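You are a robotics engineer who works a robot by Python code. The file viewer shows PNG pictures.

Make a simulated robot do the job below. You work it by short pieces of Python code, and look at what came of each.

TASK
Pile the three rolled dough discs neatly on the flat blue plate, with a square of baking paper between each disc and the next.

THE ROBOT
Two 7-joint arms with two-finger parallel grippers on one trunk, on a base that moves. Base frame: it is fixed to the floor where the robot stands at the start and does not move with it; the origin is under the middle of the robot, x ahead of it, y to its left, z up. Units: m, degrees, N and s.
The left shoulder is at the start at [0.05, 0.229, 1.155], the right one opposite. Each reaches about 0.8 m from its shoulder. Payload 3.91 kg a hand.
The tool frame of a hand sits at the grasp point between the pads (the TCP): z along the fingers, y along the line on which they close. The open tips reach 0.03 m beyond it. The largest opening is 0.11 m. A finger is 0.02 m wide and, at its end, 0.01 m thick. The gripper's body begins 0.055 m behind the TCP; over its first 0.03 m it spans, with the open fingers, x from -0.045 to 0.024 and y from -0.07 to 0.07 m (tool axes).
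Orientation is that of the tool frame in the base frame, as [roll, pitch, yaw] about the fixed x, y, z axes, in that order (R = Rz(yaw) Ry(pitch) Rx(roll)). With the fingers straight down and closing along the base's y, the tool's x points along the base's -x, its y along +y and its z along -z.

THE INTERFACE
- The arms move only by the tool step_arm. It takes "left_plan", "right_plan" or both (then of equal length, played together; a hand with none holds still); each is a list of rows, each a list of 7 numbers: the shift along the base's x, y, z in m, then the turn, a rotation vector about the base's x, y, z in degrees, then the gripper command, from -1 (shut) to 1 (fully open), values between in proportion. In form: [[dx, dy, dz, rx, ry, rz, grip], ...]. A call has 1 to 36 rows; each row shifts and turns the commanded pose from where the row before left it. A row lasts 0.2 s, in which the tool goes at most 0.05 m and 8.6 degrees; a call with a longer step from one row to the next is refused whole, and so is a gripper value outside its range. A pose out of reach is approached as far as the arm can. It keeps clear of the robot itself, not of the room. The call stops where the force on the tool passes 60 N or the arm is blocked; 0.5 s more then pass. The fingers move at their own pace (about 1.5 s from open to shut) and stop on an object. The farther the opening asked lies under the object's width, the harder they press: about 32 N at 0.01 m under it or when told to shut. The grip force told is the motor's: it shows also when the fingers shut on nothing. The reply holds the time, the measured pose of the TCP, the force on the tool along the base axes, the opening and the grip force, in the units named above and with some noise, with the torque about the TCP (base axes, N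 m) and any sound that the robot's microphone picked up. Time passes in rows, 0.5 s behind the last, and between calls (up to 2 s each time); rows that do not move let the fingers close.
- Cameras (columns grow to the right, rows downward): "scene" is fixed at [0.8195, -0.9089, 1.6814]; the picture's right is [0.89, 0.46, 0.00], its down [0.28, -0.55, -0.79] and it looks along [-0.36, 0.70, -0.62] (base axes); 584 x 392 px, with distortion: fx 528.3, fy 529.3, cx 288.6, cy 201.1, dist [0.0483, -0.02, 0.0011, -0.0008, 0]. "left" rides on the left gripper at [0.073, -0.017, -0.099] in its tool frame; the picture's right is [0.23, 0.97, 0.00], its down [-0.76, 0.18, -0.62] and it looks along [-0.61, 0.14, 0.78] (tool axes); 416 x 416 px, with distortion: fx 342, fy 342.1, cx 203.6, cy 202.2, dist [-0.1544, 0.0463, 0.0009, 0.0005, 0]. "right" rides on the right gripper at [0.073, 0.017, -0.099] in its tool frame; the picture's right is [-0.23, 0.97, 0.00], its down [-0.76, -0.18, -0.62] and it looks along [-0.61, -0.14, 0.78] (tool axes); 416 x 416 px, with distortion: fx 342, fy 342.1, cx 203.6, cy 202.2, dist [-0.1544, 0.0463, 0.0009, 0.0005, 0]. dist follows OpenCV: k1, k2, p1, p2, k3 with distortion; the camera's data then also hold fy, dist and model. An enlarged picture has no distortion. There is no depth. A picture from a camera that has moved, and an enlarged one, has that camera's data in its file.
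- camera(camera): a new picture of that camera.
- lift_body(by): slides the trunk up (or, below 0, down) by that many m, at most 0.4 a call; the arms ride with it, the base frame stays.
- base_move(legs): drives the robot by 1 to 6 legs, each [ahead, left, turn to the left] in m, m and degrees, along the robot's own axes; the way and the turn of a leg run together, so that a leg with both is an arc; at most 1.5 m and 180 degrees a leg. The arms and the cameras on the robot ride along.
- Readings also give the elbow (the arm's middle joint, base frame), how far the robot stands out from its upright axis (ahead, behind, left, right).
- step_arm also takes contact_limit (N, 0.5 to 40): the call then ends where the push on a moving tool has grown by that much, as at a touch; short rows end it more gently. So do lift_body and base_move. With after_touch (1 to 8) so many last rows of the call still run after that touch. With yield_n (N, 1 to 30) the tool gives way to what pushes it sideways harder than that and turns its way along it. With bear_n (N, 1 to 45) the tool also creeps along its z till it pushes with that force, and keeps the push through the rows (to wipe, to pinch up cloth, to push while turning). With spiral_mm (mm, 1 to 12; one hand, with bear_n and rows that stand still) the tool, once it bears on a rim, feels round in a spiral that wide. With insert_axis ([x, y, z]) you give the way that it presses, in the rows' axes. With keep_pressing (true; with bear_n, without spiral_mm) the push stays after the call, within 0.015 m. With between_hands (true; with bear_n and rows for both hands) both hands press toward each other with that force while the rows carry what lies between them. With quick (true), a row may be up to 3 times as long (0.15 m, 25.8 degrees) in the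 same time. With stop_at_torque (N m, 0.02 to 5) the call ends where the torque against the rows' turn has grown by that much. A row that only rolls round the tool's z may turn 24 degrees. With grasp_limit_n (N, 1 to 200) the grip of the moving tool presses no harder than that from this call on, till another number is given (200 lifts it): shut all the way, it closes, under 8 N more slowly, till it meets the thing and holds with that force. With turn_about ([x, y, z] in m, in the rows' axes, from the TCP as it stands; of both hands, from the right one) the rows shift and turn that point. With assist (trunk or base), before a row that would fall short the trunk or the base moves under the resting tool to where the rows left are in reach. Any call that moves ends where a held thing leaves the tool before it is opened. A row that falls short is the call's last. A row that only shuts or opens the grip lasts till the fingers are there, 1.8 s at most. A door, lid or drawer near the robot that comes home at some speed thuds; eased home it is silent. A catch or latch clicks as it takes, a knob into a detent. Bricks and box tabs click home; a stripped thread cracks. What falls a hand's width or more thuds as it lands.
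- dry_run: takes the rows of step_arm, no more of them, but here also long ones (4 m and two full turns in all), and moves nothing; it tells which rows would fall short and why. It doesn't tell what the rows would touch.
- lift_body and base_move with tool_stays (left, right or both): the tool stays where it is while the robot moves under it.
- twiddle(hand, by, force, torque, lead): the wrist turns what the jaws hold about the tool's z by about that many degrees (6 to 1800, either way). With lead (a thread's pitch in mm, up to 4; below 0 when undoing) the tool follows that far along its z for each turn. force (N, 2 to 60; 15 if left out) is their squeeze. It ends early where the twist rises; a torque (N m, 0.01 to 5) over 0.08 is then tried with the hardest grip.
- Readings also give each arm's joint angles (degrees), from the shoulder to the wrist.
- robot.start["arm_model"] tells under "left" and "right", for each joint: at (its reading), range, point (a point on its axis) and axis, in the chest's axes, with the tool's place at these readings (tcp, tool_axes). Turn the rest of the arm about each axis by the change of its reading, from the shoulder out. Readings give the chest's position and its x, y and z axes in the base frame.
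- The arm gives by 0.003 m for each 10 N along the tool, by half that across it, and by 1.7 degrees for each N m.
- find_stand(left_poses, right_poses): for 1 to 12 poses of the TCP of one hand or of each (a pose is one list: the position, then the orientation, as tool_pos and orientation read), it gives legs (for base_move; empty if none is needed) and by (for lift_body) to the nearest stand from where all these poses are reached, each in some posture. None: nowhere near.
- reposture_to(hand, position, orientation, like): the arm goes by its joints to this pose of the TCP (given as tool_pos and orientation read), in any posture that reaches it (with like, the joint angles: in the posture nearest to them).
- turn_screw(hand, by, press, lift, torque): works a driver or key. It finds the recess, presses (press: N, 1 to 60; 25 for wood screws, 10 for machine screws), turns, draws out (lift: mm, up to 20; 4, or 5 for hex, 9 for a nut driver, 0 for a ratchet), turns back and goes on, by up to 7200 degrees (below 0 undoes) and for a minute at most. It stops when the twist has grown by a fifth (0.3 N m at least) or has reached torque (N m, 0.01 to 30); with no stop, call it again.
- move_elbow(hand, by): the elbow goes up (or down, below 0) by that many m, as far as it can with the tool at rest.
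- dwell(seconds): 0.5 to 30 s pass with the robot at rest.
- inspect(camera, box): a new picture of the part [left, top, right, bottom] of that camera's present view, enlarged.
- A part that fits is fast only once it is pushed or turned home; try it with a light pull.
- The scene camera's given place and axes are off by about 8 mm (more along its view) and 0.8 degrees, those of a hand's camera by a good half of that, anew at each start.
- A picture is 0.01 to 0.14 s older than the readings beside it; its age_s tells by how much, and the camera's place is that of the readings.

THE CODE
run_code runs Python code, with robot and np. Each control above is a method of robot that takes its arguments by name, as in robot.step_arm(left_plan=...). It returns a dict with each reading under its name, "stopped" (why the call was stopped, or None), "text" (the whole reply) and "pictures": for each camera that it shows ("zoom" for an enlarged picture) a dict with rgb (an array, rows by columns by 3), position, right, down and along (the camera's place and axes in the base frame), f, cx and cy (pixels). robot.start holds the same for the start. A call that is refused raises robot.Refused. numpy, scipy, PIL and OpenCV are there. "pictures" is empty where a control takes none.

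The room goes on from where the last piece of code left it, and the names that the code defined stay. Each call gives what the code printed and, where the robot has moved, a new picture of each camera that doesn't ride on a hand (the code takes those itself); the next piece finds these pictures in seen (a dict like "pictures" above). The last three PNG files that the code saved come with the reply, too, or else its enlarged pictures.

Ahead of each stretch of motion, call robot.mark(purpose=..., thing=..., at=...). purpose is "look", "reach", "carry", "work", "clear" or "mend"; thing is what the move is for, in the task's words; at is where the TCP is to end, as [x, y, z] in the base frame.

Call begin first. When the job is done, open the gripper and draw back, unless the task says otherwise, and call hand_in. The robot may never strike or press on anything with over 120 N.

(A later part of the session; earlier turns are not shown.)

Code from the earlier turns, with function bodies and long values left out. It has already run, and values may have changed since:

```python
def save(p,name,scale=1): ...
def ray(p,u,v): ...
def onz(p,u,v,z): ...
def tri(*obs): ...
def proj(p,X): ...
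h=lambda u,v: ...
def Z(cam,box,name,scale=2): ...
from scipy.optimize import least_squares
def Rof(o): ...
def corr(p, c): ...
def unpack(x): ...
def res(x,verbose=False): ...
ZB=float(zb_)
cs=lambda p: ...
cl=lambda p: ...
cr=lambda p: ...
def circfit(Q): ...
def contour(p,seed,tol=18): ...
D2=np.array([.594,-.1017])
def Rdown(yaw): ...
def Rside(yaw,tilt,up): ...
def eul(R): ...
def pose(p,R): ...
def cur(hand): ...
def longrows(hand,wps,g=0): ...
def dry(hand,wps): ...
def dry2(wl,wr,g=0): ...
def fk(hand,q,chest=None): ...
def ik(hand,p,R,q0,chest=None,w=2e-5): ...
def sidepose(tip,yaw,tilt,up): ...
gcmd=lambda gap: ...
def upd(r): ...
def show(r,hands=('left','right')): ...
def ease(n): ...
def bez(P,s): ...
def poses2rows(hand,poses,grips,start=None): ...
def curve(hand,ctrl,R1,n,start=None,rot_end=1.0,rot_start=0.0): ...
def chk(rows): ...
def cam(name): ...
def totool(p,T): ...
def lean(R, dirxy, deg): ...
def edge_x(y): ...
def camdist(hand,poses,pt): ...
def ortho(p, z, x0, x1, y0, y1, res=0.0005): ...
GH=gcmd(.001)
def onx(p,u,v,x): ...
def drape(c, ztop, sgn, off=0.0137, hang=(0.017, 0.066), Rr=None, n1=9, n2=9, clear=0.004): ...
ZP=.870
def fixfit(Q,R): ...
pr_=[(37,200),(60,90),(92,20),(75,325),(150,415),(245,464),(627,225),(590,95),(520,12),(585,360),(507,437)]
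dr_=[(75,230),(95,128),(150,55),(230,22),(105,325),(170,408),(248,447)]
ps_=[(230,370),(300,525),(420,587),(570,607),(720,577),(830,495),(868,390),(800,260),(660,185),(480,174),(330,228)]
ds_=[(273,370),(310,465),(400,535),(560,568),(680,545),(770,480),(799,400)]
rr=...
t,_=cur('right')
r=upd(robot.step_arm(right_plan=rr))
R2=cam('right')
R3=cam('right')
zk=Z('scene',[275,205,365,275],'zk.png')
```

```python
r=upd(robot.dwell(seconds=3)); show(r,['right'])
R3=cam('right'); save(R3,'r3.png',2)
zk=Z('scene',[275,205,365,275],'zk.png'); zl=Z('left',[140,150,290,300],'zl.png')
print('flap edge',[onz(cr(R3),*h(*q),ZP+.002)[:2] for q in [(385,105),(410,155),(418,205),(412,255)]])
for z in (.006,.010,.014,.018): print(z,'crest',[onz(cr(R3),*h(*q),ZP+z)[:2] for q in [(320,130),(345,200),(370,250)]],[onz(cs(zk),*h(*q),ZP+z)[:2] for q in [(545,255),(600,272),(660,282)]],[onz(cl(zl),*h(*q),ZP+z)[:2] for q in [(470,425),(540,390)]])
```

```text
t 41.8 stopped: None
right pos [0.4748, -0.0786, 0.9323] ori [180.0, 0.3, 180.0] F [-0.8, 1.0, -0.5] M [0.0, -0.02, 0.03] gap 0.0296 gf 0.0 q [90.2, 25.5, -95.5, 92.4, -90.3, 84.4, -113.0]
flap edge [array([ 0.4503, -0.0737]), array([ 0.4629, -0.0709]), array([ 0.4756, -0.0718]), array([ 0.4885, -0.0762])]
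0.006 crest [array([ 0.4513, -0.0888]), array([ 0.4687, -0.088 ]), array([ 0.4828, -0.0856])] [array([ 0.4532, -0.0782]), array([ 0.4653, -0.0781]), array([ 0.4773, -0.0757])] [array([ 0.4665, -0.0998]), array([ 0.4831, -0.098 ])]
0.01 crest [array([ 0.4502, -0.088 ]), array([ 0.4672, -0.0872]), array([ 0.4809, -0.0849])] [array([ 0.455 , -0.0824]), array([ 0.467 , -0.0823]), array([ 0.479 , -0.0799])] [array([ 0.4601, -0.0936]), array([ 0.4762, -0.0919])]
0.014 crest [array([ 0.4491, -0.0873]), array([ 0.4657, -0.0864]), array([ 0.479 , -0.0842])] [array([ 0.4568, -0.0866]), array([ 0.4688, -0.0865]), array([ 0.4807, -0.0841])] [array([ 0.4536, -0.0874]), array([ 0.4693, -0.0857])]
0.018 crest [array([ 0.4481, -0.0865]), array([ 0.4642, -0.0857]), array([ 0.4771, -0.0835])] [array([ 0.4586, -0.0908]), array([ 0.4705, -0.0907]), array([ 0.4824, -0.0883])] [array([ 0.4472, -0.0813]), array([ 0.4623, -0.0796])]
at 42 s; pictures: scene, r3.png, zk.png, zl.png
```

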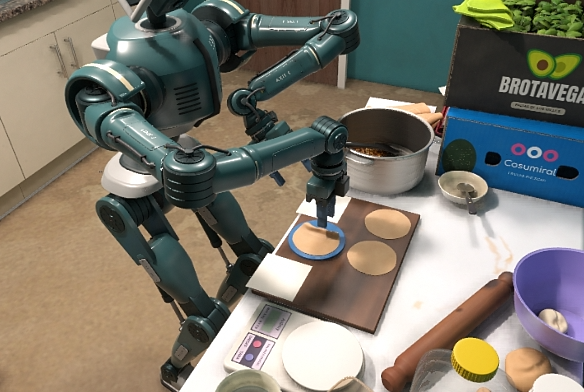

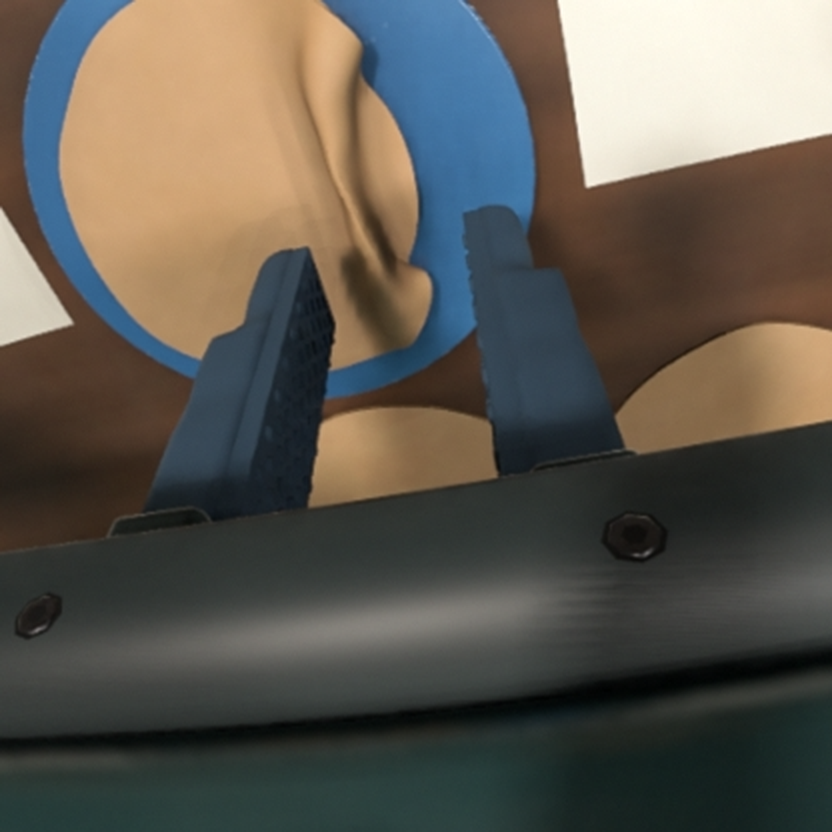

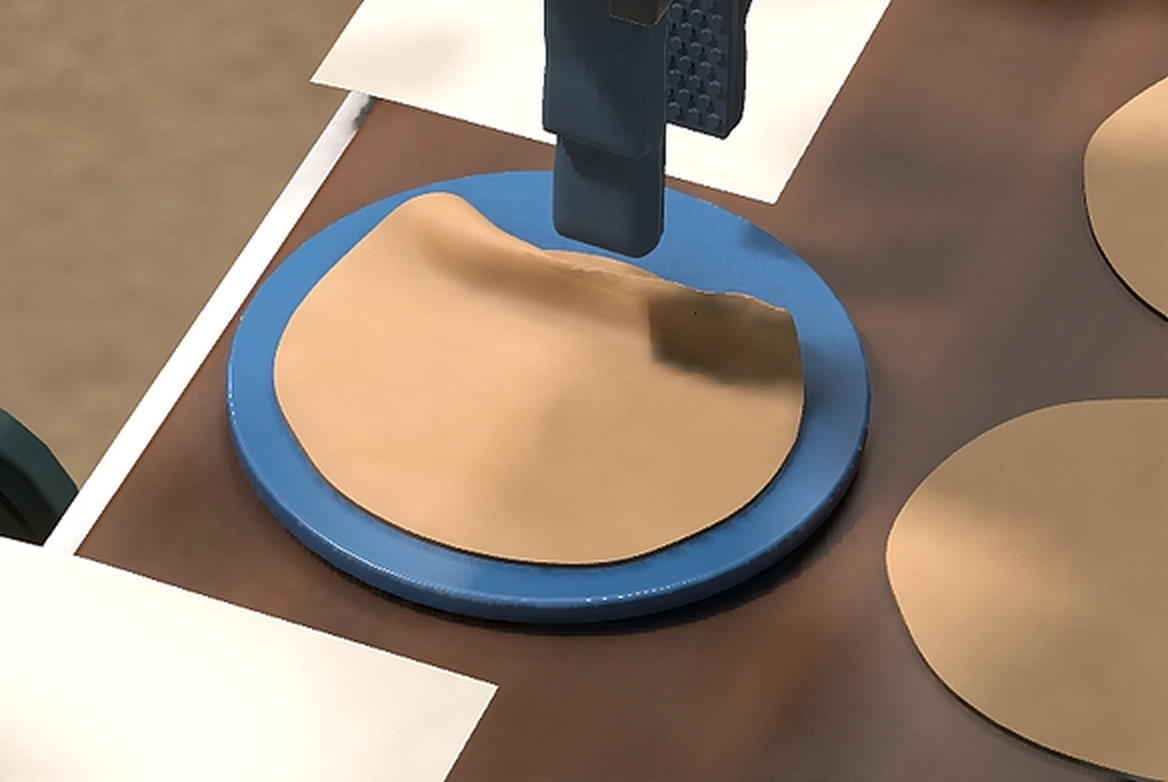

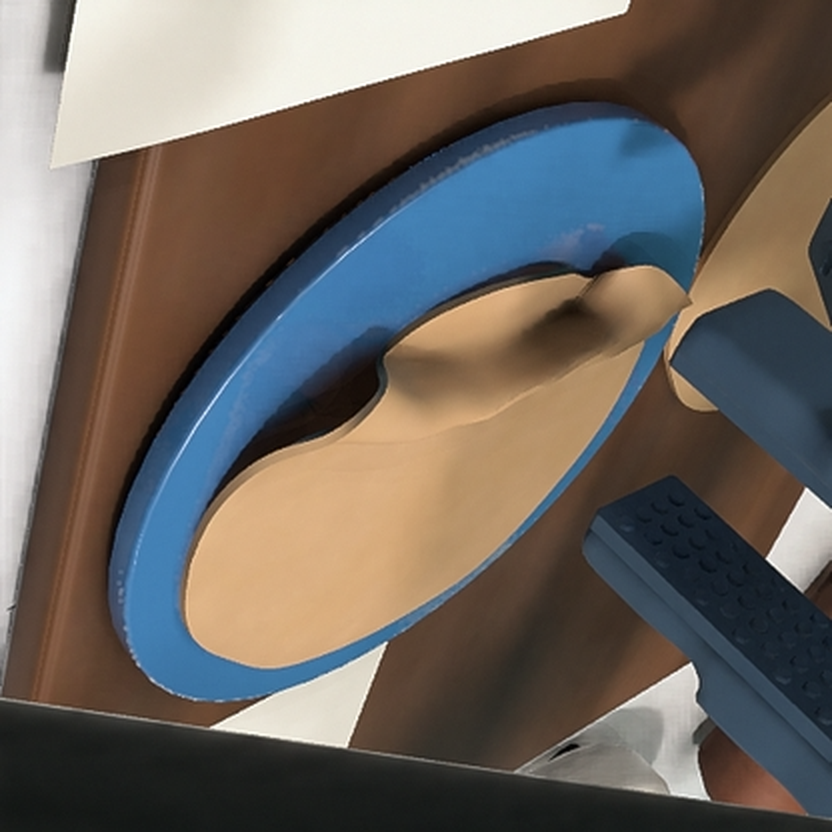

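```python
pR=np.array([.4665,-.0863,ZP+.03+.0035])
n=5
rr=poses2rows('right',curve('right',[pR+[0,0,.022],pR],Rdown(0),n),[gcmd(.017)]*n)
robot.mark(purpose='mend',thing='rolled dough disc',at=[float(v) for v in pR+[0,.0085,-.002]])
r=upd(robot.step_arm(right_plan=rr,contact_limit=2.5)); show(r,['right'])
rr=[[0,0,0,0,0,0,gcmd(.017)]]*3+[[0,.0021,0,0,0,0,gcmd(g)] for g in (.0212,.0255,.0297,.034)]+[[0,0,0,0,0,0,gcmd(.034)]]
r=upd(robot.step_arm(right_plan=rr,bear_n=3.5)); show(r,['right'])
R3=cam('right'); save(R3,'r3.png',2)
zk=Z('scene',[275,205,365,275],'zk.png'); zl=Z('left',[140,150,290,300],'zl.png')
```

```text
t 43.5 stopped: None
right pos [0.4665, -0.0847, 0.906] ori [-179.8, -0.2, 179.9] F [-0.3, 0.0, -0.4] M [-0.03, 0.0, 0.01] gap 0.017 gf 0.0 q [87.7, 26.7, -97.1, 94.0, -92.6, 82.3, -112.3]
t 45.5 stopped: None
right pos [0.4662, -0.0776, 0.9016] ori [180.0, -0.2, 180.0] F [0.1, -0.6, 2.7] M [-0.05, 0.01, 0.03] gap 0.0336 gf 0.4 q [87.1, 25.4, -97.2, 93.2, -92.9, 81.8, -111.8]
at 46 s; pictures: scene, r3.png, zk.png, zl.png
```

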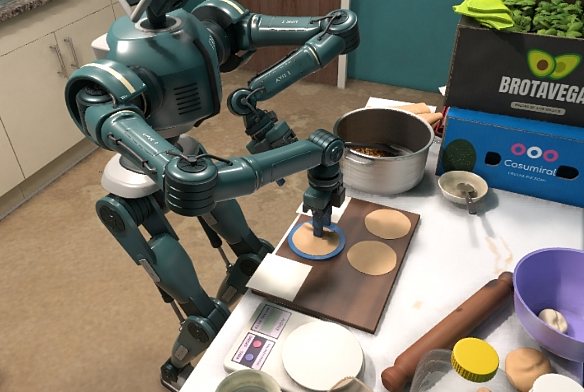

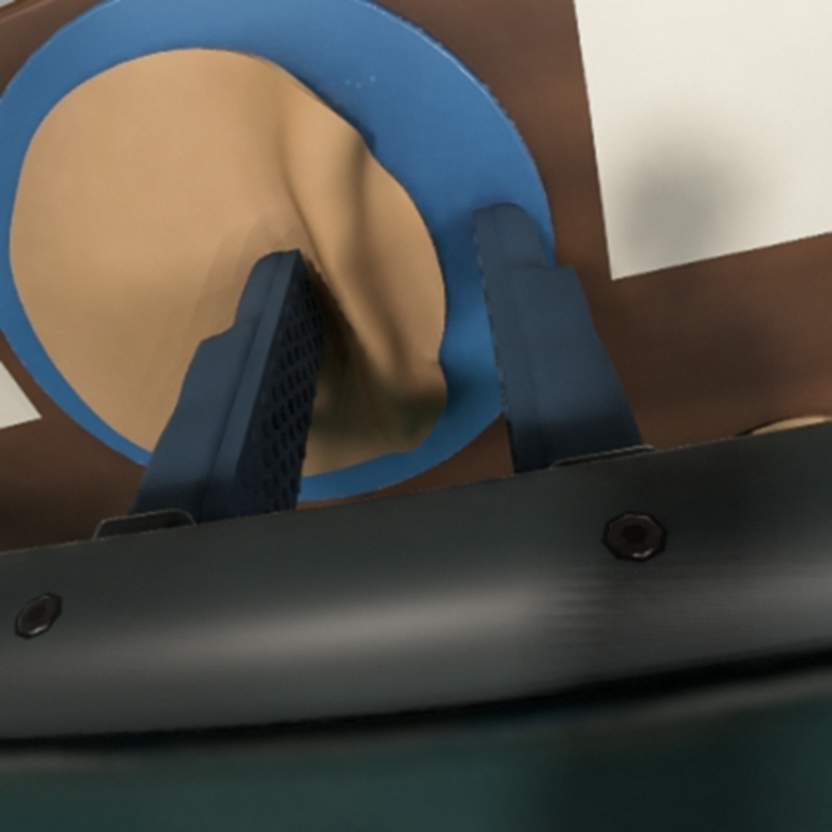

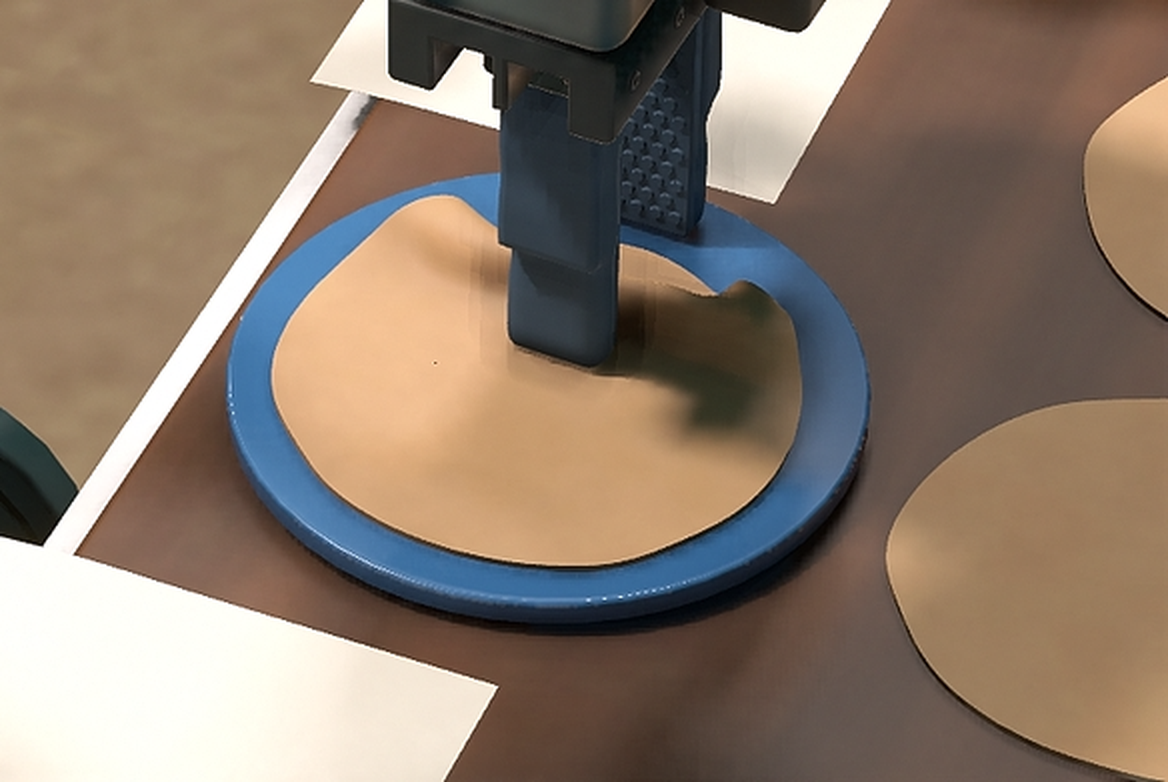

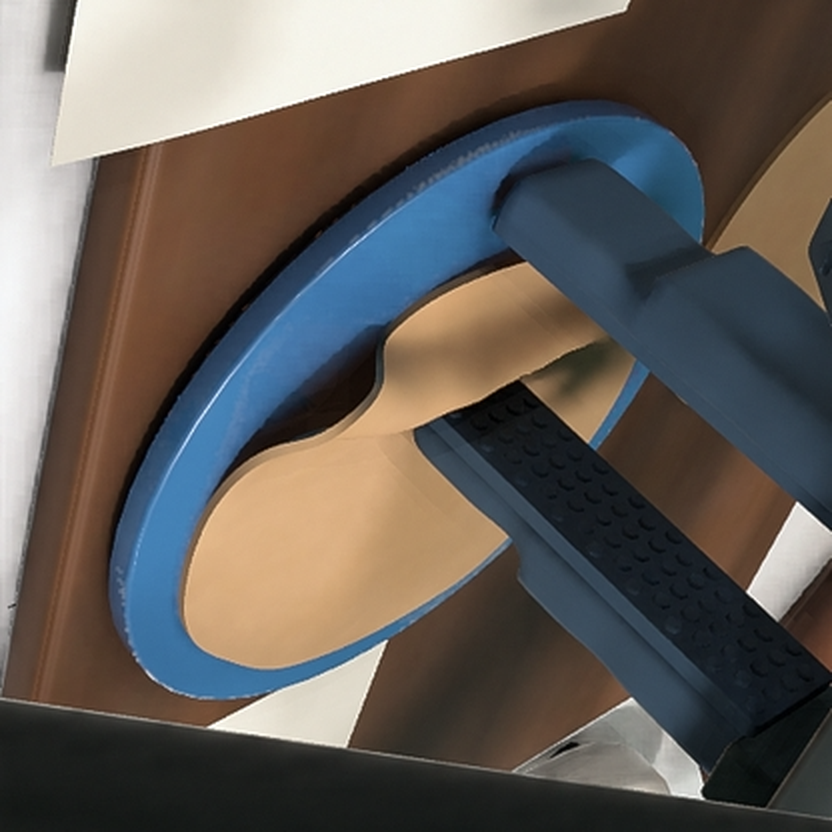

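```python
print('flap edge',[onz(cr(R3),*h(*q),ZP+.002)[:2] for q in [(375,155),(405,190),(438,250),(445,300),(440,355)]])
print('far edge',[onz(cr(R3),*h(*q),ZP+.002)[:2] for q in [(10,250),(35,135),(50,355),(200,48)]])
for z in (.006,.008,.010,.012,.014): print(z,'crest',[onz(cr(R3),*h(*q),ZP+z)[:2] for q in [(318,225),(345,285),(375,345)]],[onz(cs(zk),*h(*q),ZP+z)[:2] for q in [(660,283),(715,295)]],[onz(cl(zl),*h(*q),ZP+z)[:2] for q in [(450,412),(520,378),(580,350)]])
zm=Z('right',[110,20,260,240],'zm.png')
```

```text
flap edge [array([ 0.4408, -0.0733]), array([ 0.4488, -0.0695]), array([ 0.4627, -0.0659]), array([ 0.4744, -0.0668]), array([ 0.488 , -0.0707])]
far edge [array([ 0.4404, -0.1532]), array([ 0.4203, -0.1349]), array([ 0.4669, -0.1588]), array([ 0.4147, -0.098 ])]
0.006 crest [array([ 0.4503, -0.0869]), array([ 0.4641, -0.0855]), array([ 0.4796, -0.0833])] [array([ 0.4775, -0.076 ]), array([ 0.4888, -0.0745])] [array([ 0.4595, -0.0945]), array([ 0.4757, -0.0928]), array([ 0.4906, -0.0917])]
0.008 crest [array([ 0.4495, -0.0864]), array([ 0.463, -0.085]), array([ 0.4783, -0.0829])] [array([ 0.4783, -0.0781]), array([ 0.4896, -0.0766])] [array([ 0.4564, -0.0915]), array([ 0.4724, -0.0899]), array([ 0.487 , -0.0887])]
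0.01 crest [array([ 0.4487, -0.086 ]), array([ 0.462 , -0.0846]), array([ 0.477 , -0.0825])] [array([ 0.4791, -0.0802]), array([ 0.4904, -0.0787])] [array([ 0.4533, -0.0885]), array([ 0.469 , -0.0869]), array([ 0.4834, -0.0857])]
0.012 crest [array([ 0.4479, -0.0855]), array([ 0.461 , -0.0841]), array([ 0.4757, -0.0821])] [array([ 0.48  , -0.0823]), array([ 0.4912, -0.0808])] [array([ 0.4502, -0.0855]), array([ 0.4657, -0.0839]), array([ 0.4799, -0.0828])]
0.014 crest [array([ 0.4471, -0.085 ]), array([ 0.46  , -0.0837]), array([ 0.4744, -0.0816])] [array([ 0.4808, -0.0844]), array([ 0.492 , -0.0829])] [array([ 0.4472, -0.0825]), array([ 0.4623, -0.0809]), array([ 0.4763, -0.0798])]
at 46 s; pictures: zm.png
```

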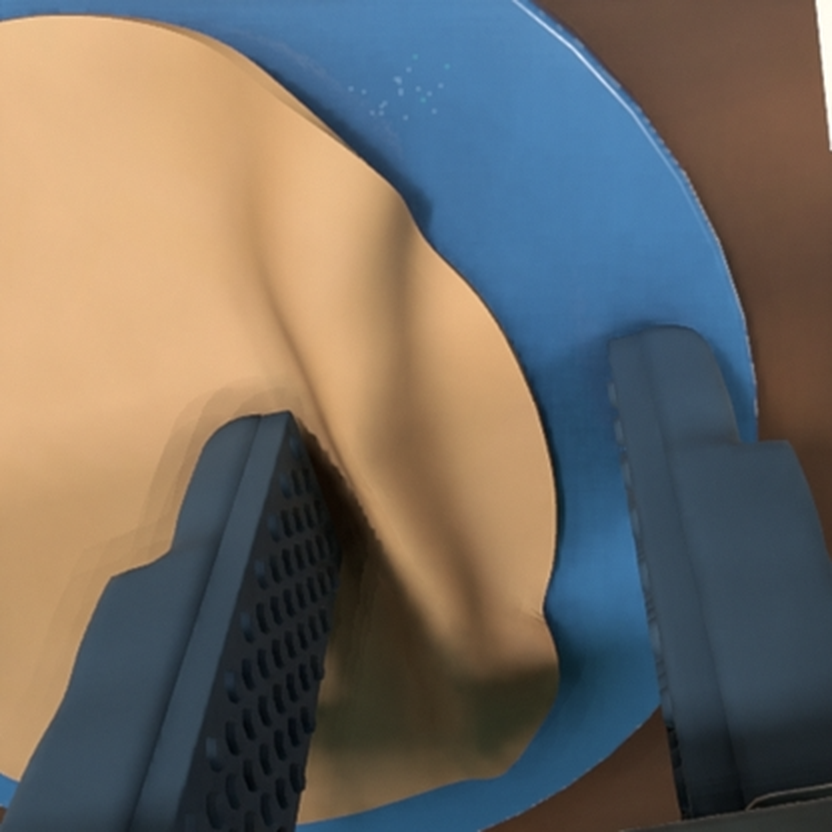

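```python
t,_=cur('right')
g14=gcmd(.014)
rr=[[0,0,.005,0,0,0,gcmd(.0336)],[0,-.001,.005,0,0,0,gcmd(.0336)],[0,-.004,.001,0,0,0,gcmd(.0336)],[0,-.0024,0,0,0,0,g14],[0,0,-.003,0,0,0,g14],[0,0,-.004,0,0,0,g14]]
robot.mark(purpose='mend',thing='rolled dough disc',at=[.4665,-.085,.902])
r=upd(robot.step_arm(right_plan=rr)); show(r,['right'])
r=upd(robot.step_arm(right_plan=[[0,0,0,0,0,0,g14]]*6,bear_n=6,keep_pressing=True)); show(r,['right']); print(r.get('right_mean force'))
R3=cam('right'); zm=Z('right',[110,20,260,240],'zm.png')
zk=Z('scene',[275,205,365,275],'zk.png'); zl=Z('left',[140,150,290,300],'zl.png')
```

```text
t 47.0 stopped: None
right pos [0.467, -0.0841, 0.9037] ori [180.0, -0.3, -179.9] F [0.5, 0.2, 0.7] M [0.01, 0.0, 0.01] gap 0.014 gf 0.1 q [87.2, 26.7, -97.0, 93.6, -92.7, 82.0, -112.8]
t 48.4 stopped: None
right pos [0.468, -0.0841, 0.901] ori [180.0, 0.0, 180.0] F [-0.2, 0.0, 4.9] M [-0.03, 0.01, 0.01] gap 0.014 gf 0.0 q [87.0, 26.7, -97.1, 93.7, -93.1, 81.7, -112.7]
[0.19, -0.21, 4.8]
at 48 s; pictures: scene, zm.png, zk.png, zl.png
```

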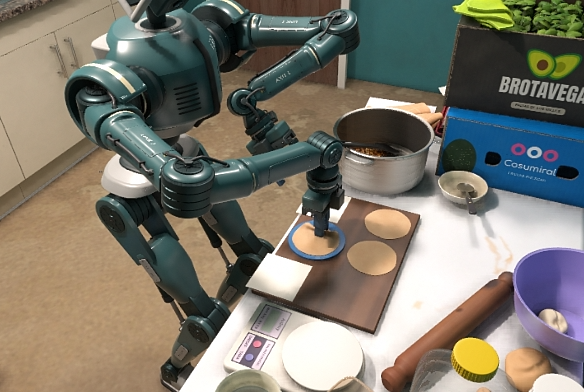

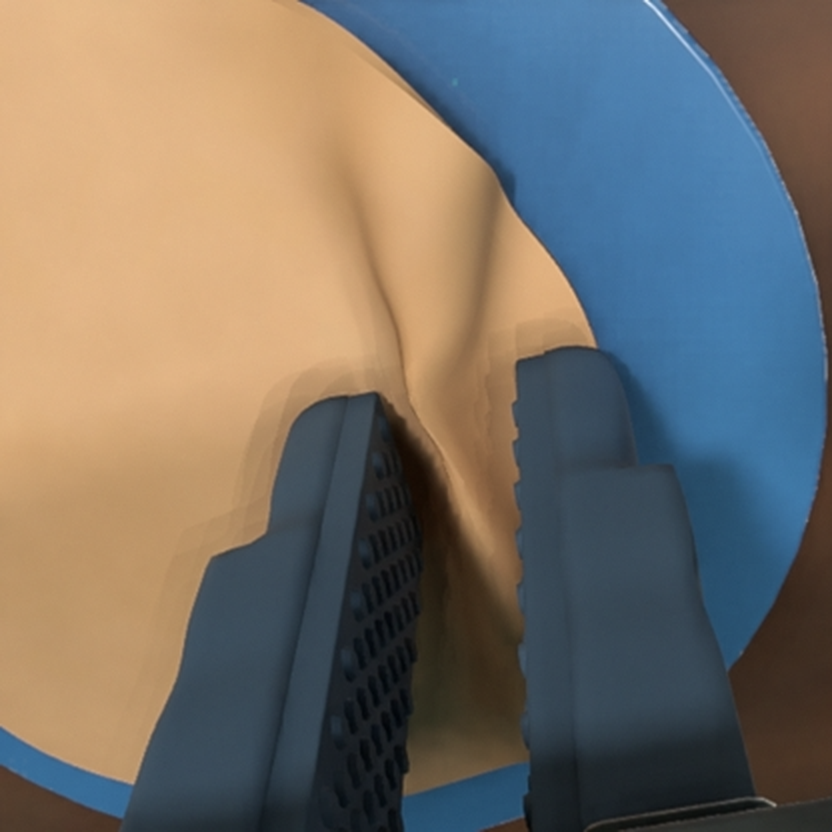

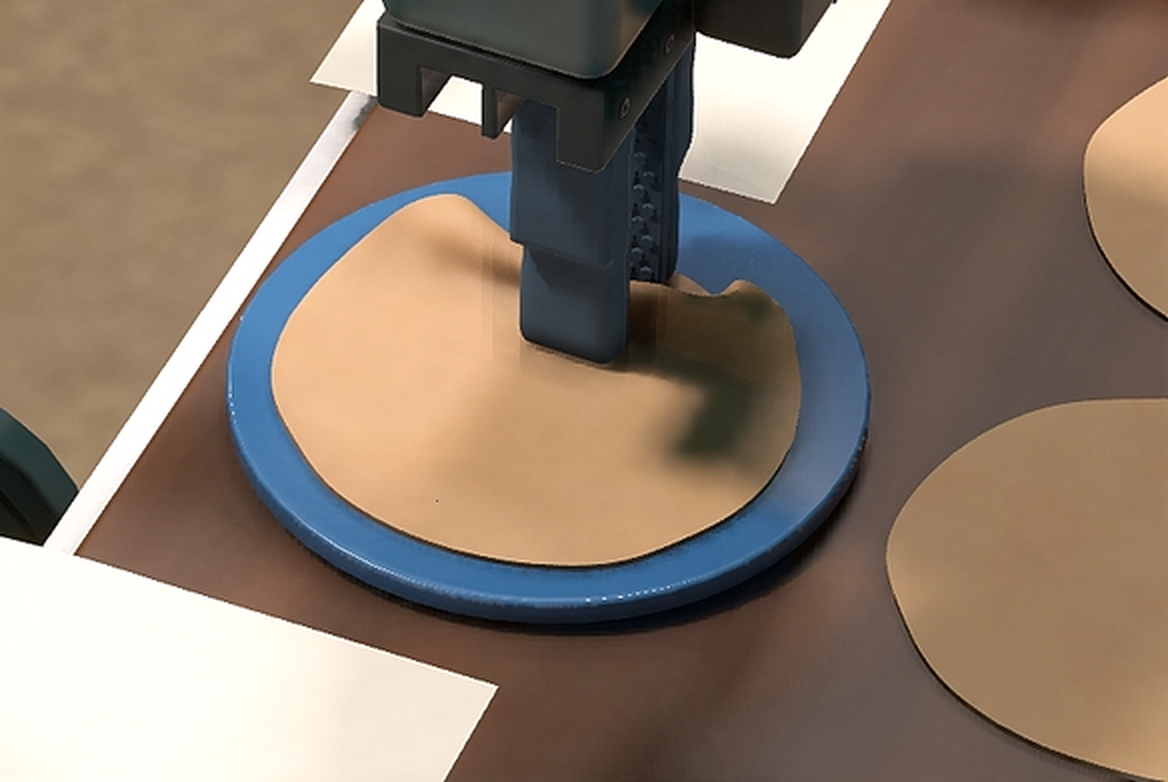

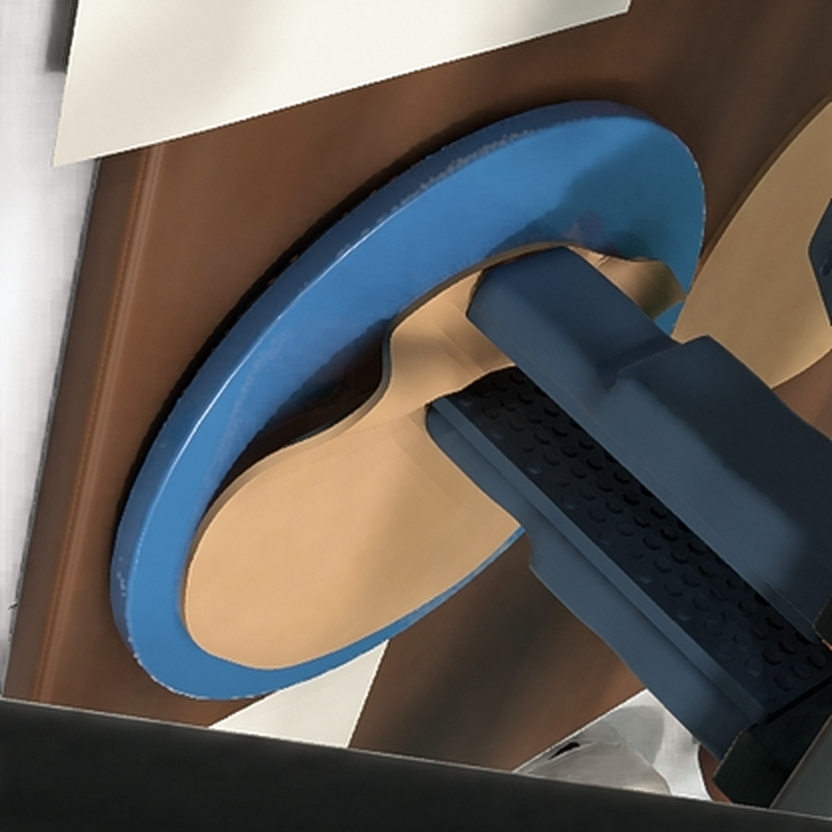

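```python
rr=[[0,.002,0,0,0,0,gcmd(g)] for g in (.018,.022,.026)]+[[0,0,0,0,0,0,gcmd(.026)]]
robot.mark(purpose='mend',thing='rolled dough disc',at=[.468,-.078,.901])
r=upd(robot.step_arm(right_plan=rr,bear_n=6,keep_pressing=True)); show(r,['right'])
R3=cam('right'); zm=Z('right',[110,20,260,240],'zm.png')
zk=Z('scene',[275,205,365,275],'zk.png'); zl=Z('left',[140,150,290,300],'zl.png')
```

```text
t 49.4 stopped: None
right pos [0.4674, -0.0794, 0.9009] ori [-179.8, -0.1, -179.9] F [-0.2, -1.9, 6.8] M [-0.04, -0.04, -0.01] gap 0.0257 gf 0.0 q [87.0, 25.6, -97.1, 93.1, -93.1, 82.0, -112.3]
at 49 s; pictures: scene, zm.png, zk.png, zl.png
```

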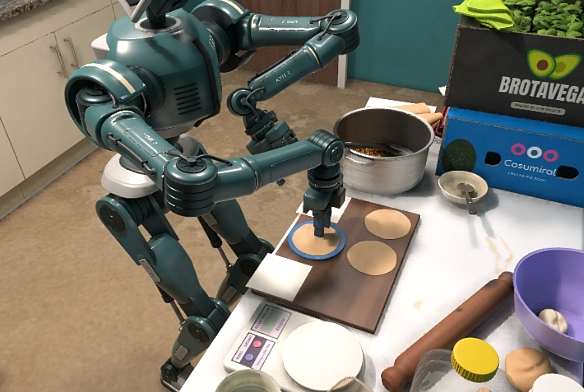

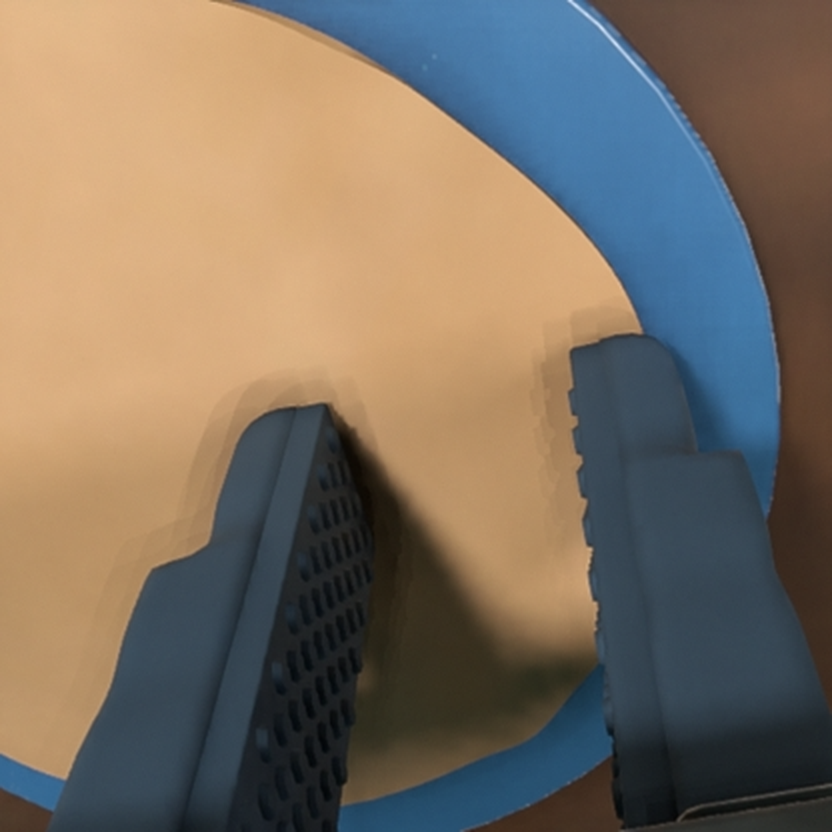

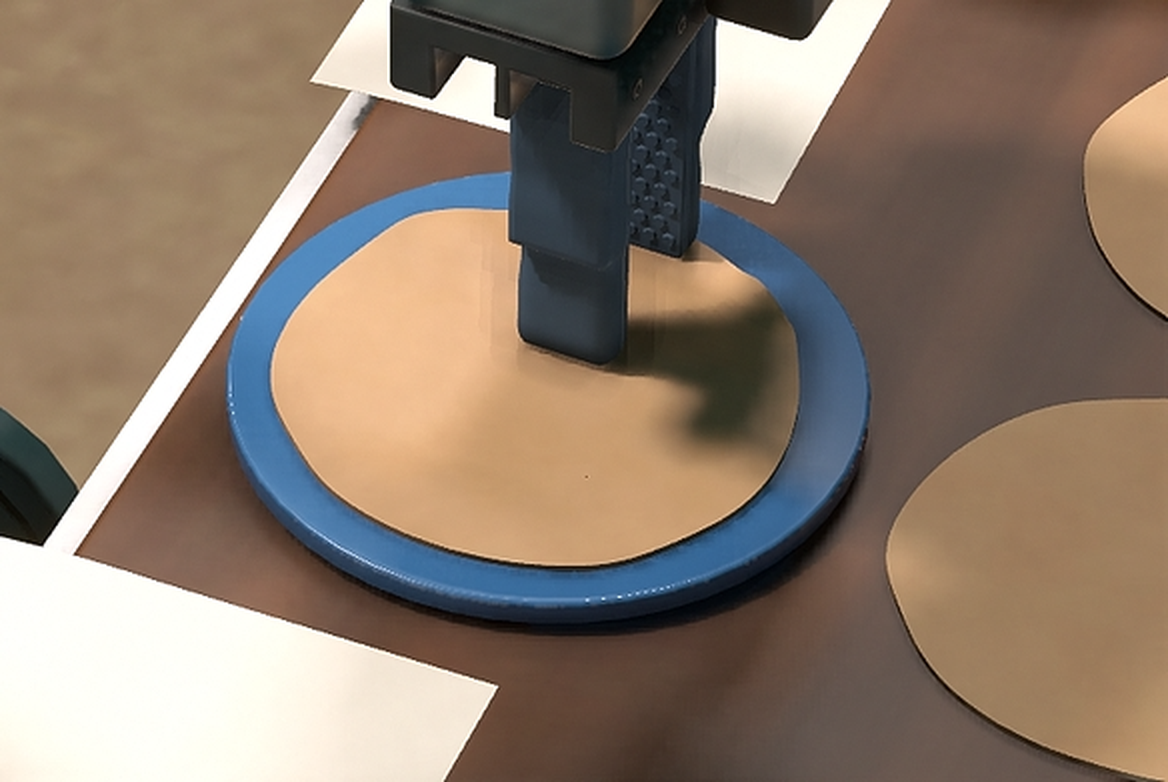

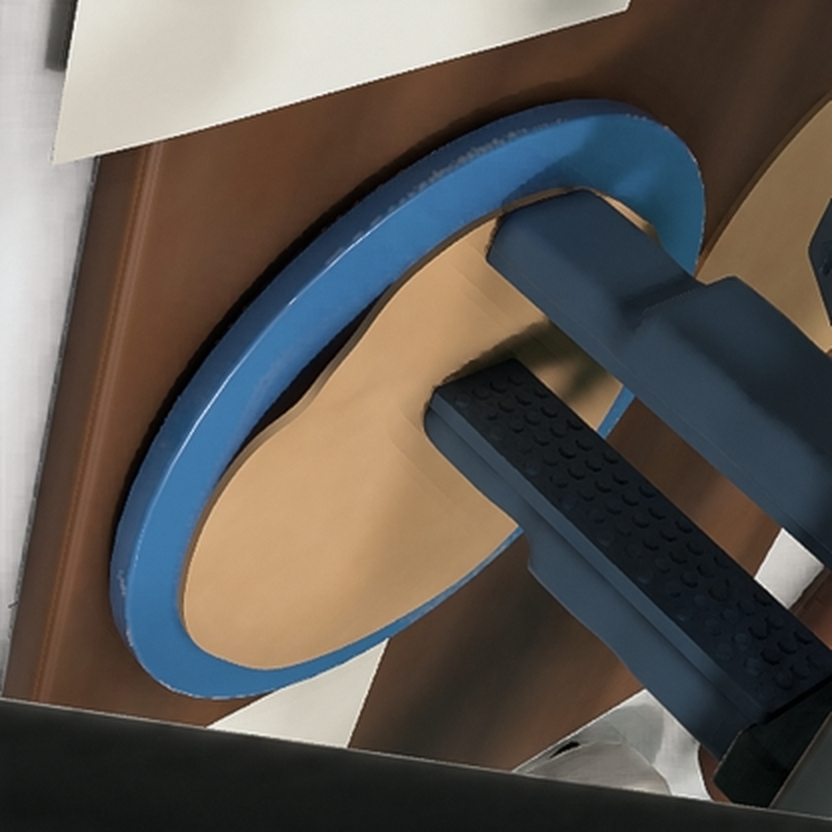

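```python
print([onz(cr(zm),*h(*q),ZP+.002)[:2] for q in [(300,24),(400,78),(500,153),(580,225),(640,330),(597,665),(530,740),(400,792)]])
print([onz(cl(zl),*h(*q),ZP+.002)[:2] for q in [(185,610),(265,666),(420,268),(490,217),(575,192),(640,218)]])
print([onz(cs(zk),*h(*q),ZP+.002)[:2] for q in [(273,370),(400,535),(560,566),(680,543),(799,390),(750,275),(702,245),(505,210),(420,211)]])
```

```text
[array([ 0.4214, -0.0822]), array([ 0.4278, -0.0745]), array([ 0.4365, -0.0668]), array([ 0.445 , -0.0604]), array([ 0.4573, -0.0562]), array([ 0.5008, -0.0684]), array([ 0.5116, -0.0795]), array([ 0.5171, -0.0995])]
[array([ 0.4154, -0.126 ]), array([ 0.4411, -0.1551]), array([ 0.4427, -0.0622]), array([ 0.4551, -0.0558]), array([ 0.4747, -0.0562]), array([ 0.4972, -0.0677])]
[array([ 0.4171, -0.1288]), array([ 0.4598, -0.1603]), array([ 0.4909, -0.1547]), array([ 0.509, -0.139]), array([ 0.513 , -0.0891]), array([ 0.4911, -0.0617]), array([ 0.4788, -0.0574]), array([ 0.4383, -0.0648]), array([ 0.4228, -0.0726])]
at 49 s; pictures: none, as the robot has not moved
```

```python
g29=gcmd(.0292)
r=upd(robot.step_arm(right_plan=[[0,.0015,0,0,0,0,g29],[0,0,0,0,0,0,g29]],bear_n=6,keep_pressing=True)); show(r,['right'])
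zl0=Z('left',[140,150,290,300],'zl0.png')
t,_=cur('right')
rr=[[0,0,.005,0,0,0,g29],[0,0,.009,0,0,0,g29],[.004,-.001,.012,0,0,0,g29],[.008,-.002,.008,0,0,0,g29]]
robot.mark(purpose='clear',thing='rolled dough disc',at=[float(v) for v in t+np.array(rr)[:,:3].sum(0)])
r=upd(robot.step_arm(right_plan=rr)); show(r,['right'])
R3=cam('right')
zk=Z('scene',[275,205,365,275],'zk.png'); zl=Z('left',[140,150,290,300],'zl.png')
```

```text
t 50.0 stopped: None
right pos [0.4672, -0.0777, 0.9016] ori [-179.8, 0.1, -179.8] F [-0.1, -1.7, 6.0] M [-0.04, 0.01, 0.02] gap 0.0284 gf 0.1 q [87.0, 25.5, -97.1, 93.1, -93.3, 81.9, -112.1]
t 51.2 stopped: None
right pos [0.4769, -0.0772, 0.9304] ori [-179.8, 0.0, -179.9] F [0.4, -0.1, -1.2] M [0.02, -0.02, 0.02] gap 0.0288 gf 0.0 q [89.7, 25.4, -95.1, 91.6, -90.4, 85.0, -113.9]
at 51 s; pictures: scene, zl0.png, zk.png, zl.png
```

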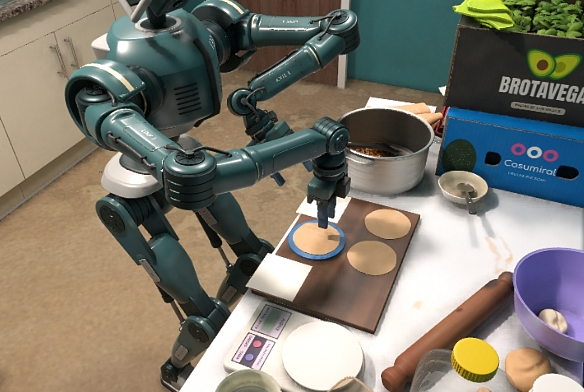

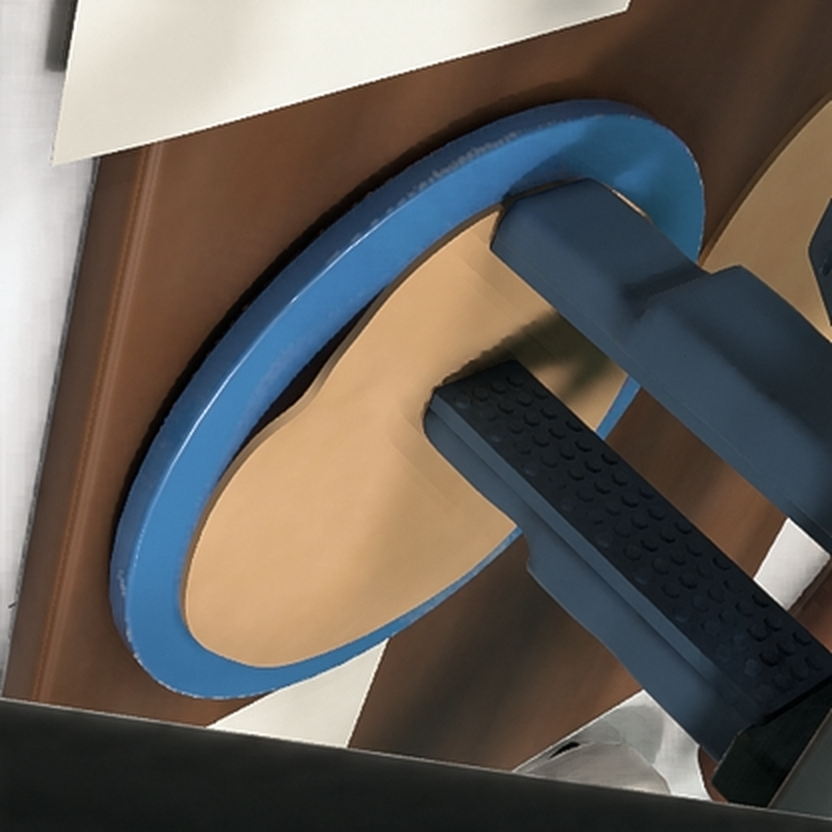

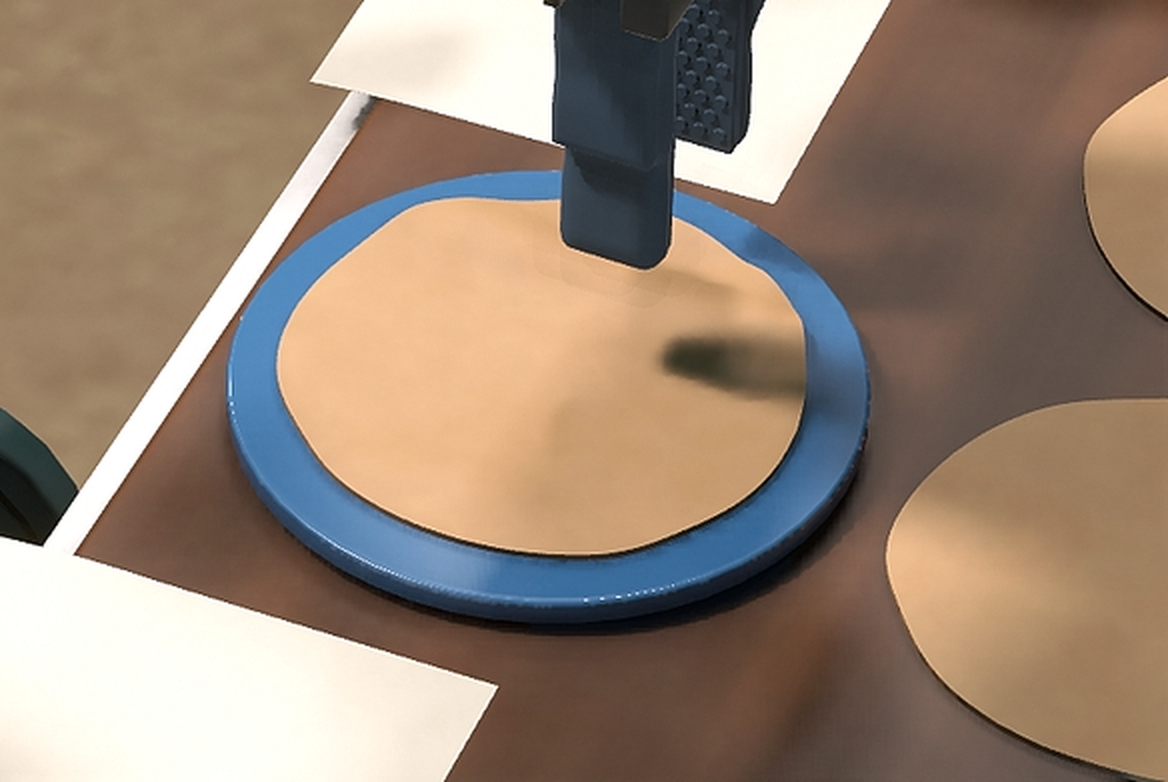

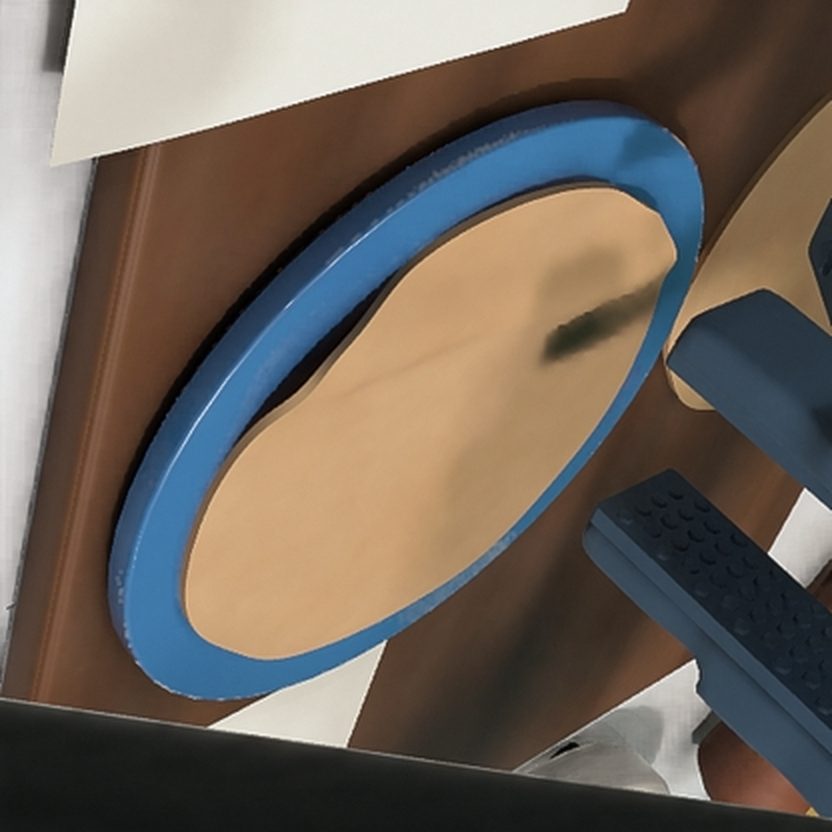

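```python
ds_=[(277,365),(310,450),(400,520),(560,552),(680,530),(770,470),(805,390),(310,290)]
c,e=fixfit([onz(cs(zk),*h(*q),ZP+.002) for q in ds_],.0525); print('centre',c,e)
for q in [(262,428),(300,400),(325,375),(360,330),(420,255),(480,217),(560,192),(620,190)]:
    o,d=ray(cl(zl),*h(*q)); best=[]
    print(q,[ (round(z,3),onz(cl(zl),*h(*q),ZP+z)[:2].round(4), round(np.linalg.norm(onz(cl(zl),*h(*q),ZP+z)[:2]-c),4)) for z in (.002,.005,.008)])
save(R3,'r3.png',2)
zm=Z('left',[165,180,235,250],'zm.png')
```

```text
centre [ 0.465  -0.1047] [ 0.0004 -0.0004 -0.0002  0.      0.0002 -0.0001 -0.0008 -0.0007]
(262, 428) [(0.002, array([ 0.4197, -0.0862]), np.float64(0.0489)), (0.005, array([ 0.4161, -0.0821]), np.float64(0.0538)), (0.008, array([ 0.4125, -0.0779]), np.float64(0.0589))]
(300, 400) [(0.002, array([ 0.4261, -0.0829]), np.float64(0.0445)), (0.005, array([ 0.4224, -0.0788]), np.float64(0.0498)), (0.008, array([ 0.4186, -0.0747]), np.float64(0.0552))]
(325, 375) [(0.002, array([ 0.4299, -0.0791]), np.float64(0.0434)), (0.005, array([ 0.4261, -0.0751]), np.float64(0.0489)), (0.008, array([ 0.4222, -0.0711]), np.float64(0.0544))]
(360, 330) [(0.002, array([ 0.4343, -0.0715]), np.float64(0.0452)), (0.005, array([ 0.4304, -0.0676]), np.float64(0.0507)), (0.008, array([ 0.4264, -0.0638]), np.float64(0.0562))]
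(420, 255) [(0.002, array([ 0.4419, -0.0591]), np.float64(0.0511)), (0.005, array([ 0.4378, -0.0555]), np.float64(0.0561)), (0.008, array([ 0.4337, -0.052 ]), np.float64(0.0613))]
(480, 217) [(0.002, array([ 0.4529, -0.0549]), np.float64(0.0512)), (0.005, array([ 0.4485, -0.0514]), np.float64(0.0557)), (0.008, array([ 0.4442, -0.048 ]), np.float64(0.0604))]
(560, 192) [(0.002, array([ 0.4709, -0.0548]), np.float64(0.0502)), (0.005, array([ 0.4661, -0.0514]), np.float64(0.0533)), (0.008, array([ 0.4614, -0.0479]), np.float64(0.0569))]
(620, 190) [(0.002, array([ 0.4876, -0.0588]), np.float64(0.0512)), (0.005, array([ 0.4824, -0.0552]), np.float64(0.0525)), (0.008, array([ 0.4773, -0.0517]), np.float64(0.0544))]
at 51 s; pictures: r3.png, zm.png
```

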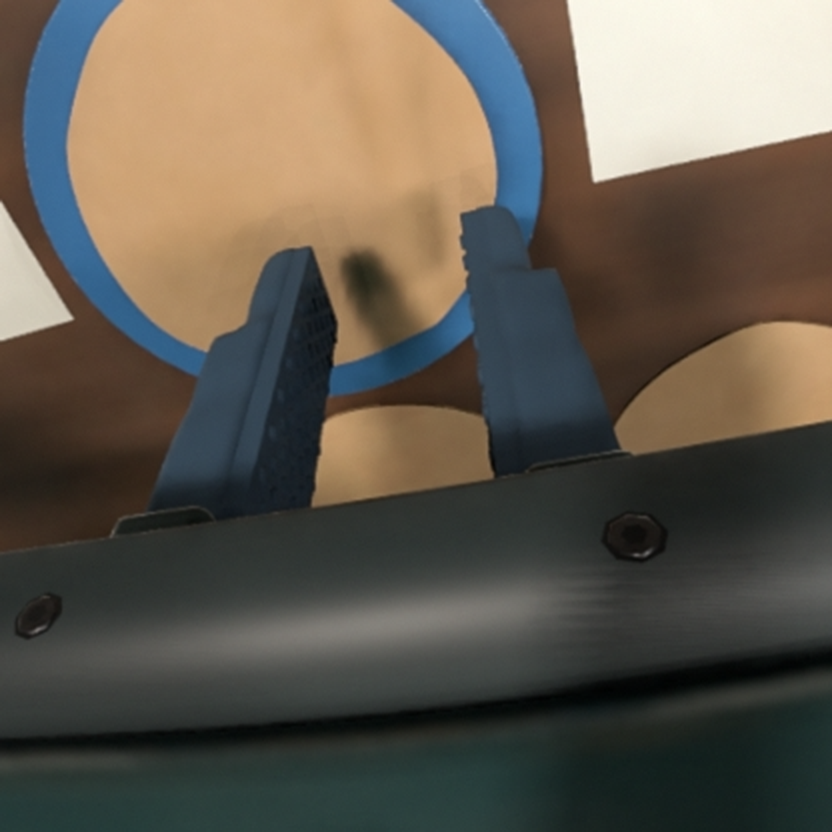

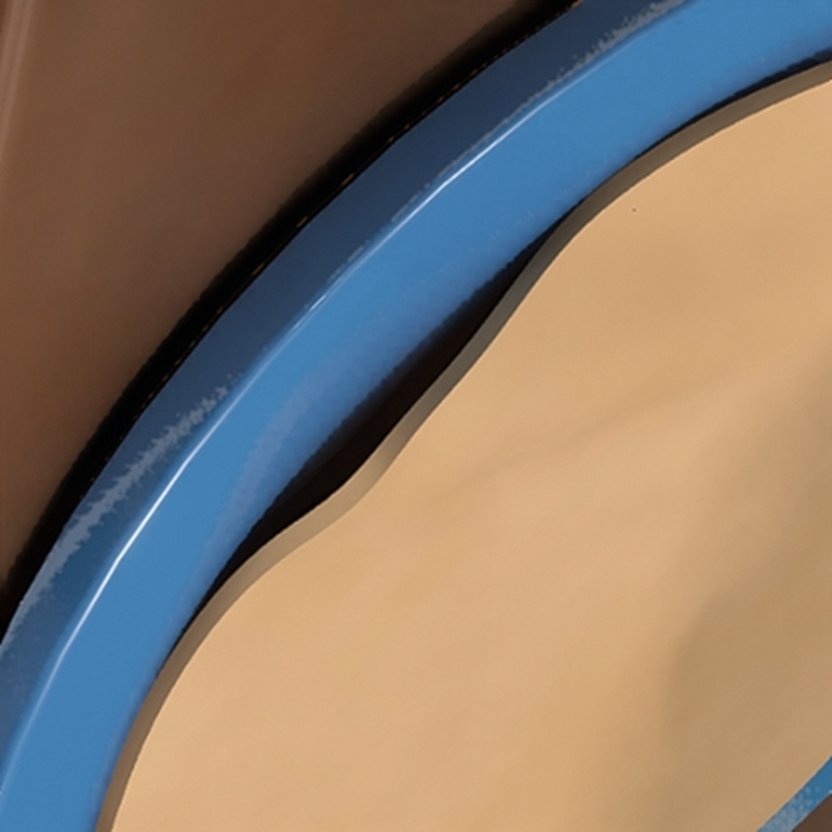

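```python
def pat_path(spots,zpress,hop=.012,start=None):
    P=[]; st_=cur('right') if start is None else start
    for i,s in enumerate(spots):
        a=np.r_[s,zpress+.03]; p0=st_[0]
        top=max(p0[2],a[2]+hop*1.4)
        seg=curve('right',[[p0[0],p0[1],top],[a[0],a[1],top],a+[0,0,hop*.8],a],st_[1],7,start=st_); P+=seg+[seg[-1]]; st_=seg[-1]
    return P
t,_=cur('right')
PP=pat_path([[.428,-.0765],[.502,-.0755]],ZP+.0005,start=(t,Rdown(0)))
rr=poses2rows('right',PP,[gcmd(.002)]*len(PP))
robot.mark(purpose='work',thing='rolled dough disc',at=[float(v) for v in PP[-1][0]])
r=upd(robot.step_arm(right_plan=rr)); show(r,['right'])
CMD=PP[-1]
PIN=.0335; G0=.022
pR=np.array([D2[0],D2[1]+PIN,ZB+.03+.022])
P2=curve('right',[CMD[0]+[0,0,.03],pR+[-.02,0,.012],pR],Rdown(0),8,start=CMD)
rr=poses2rows('right',P2,[gcmd(.002)]*2+[gcmd(G0)]*6,start=CMD)
robot.mark(purpose='reach',thing='rolled dough disc',at=[float(v) for v in pR])
r=upd(robot.step_arm(right_plan=rr)); show(r,['right']); print(pR); CMDR=P2[-1]
R3=cam('right'); save(R3,'r3.png',2)
zk=Z('scene',[275,205,365,275],'zk.png'); zl=Z('left',[140,150,290,300],'zl.png')
```

```text
t 54.6 stopped: None
right pos [0.5041, -0.0785, 0.9014] ori [179.8, -0.3, 179.6] F [0.4, -1.0, 0.5] M [-0.01, 0.0, -0.02] gap 0.0 gf 24.2 q [86.2, 22.6, -95.6, 83.1, -92.2, 82.5, -118.8]
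t 56.6 stopped: None
right pos [0.5942, -0.0702, 0.9186] ori [179.8, -0.4, 179.7] F [0.2, -0.7, -0.3] M [-0.01, 0.03, 0.01] gap 0.0219 gf 0.1 q [86.9, 8.1, -93.4, 49.2, -89.3, 85.2, -138.6]
[ 0.594  -0.0682  0.9145]
at 57 s; pictures: scene, r3.png, zk.png, zl.png
```

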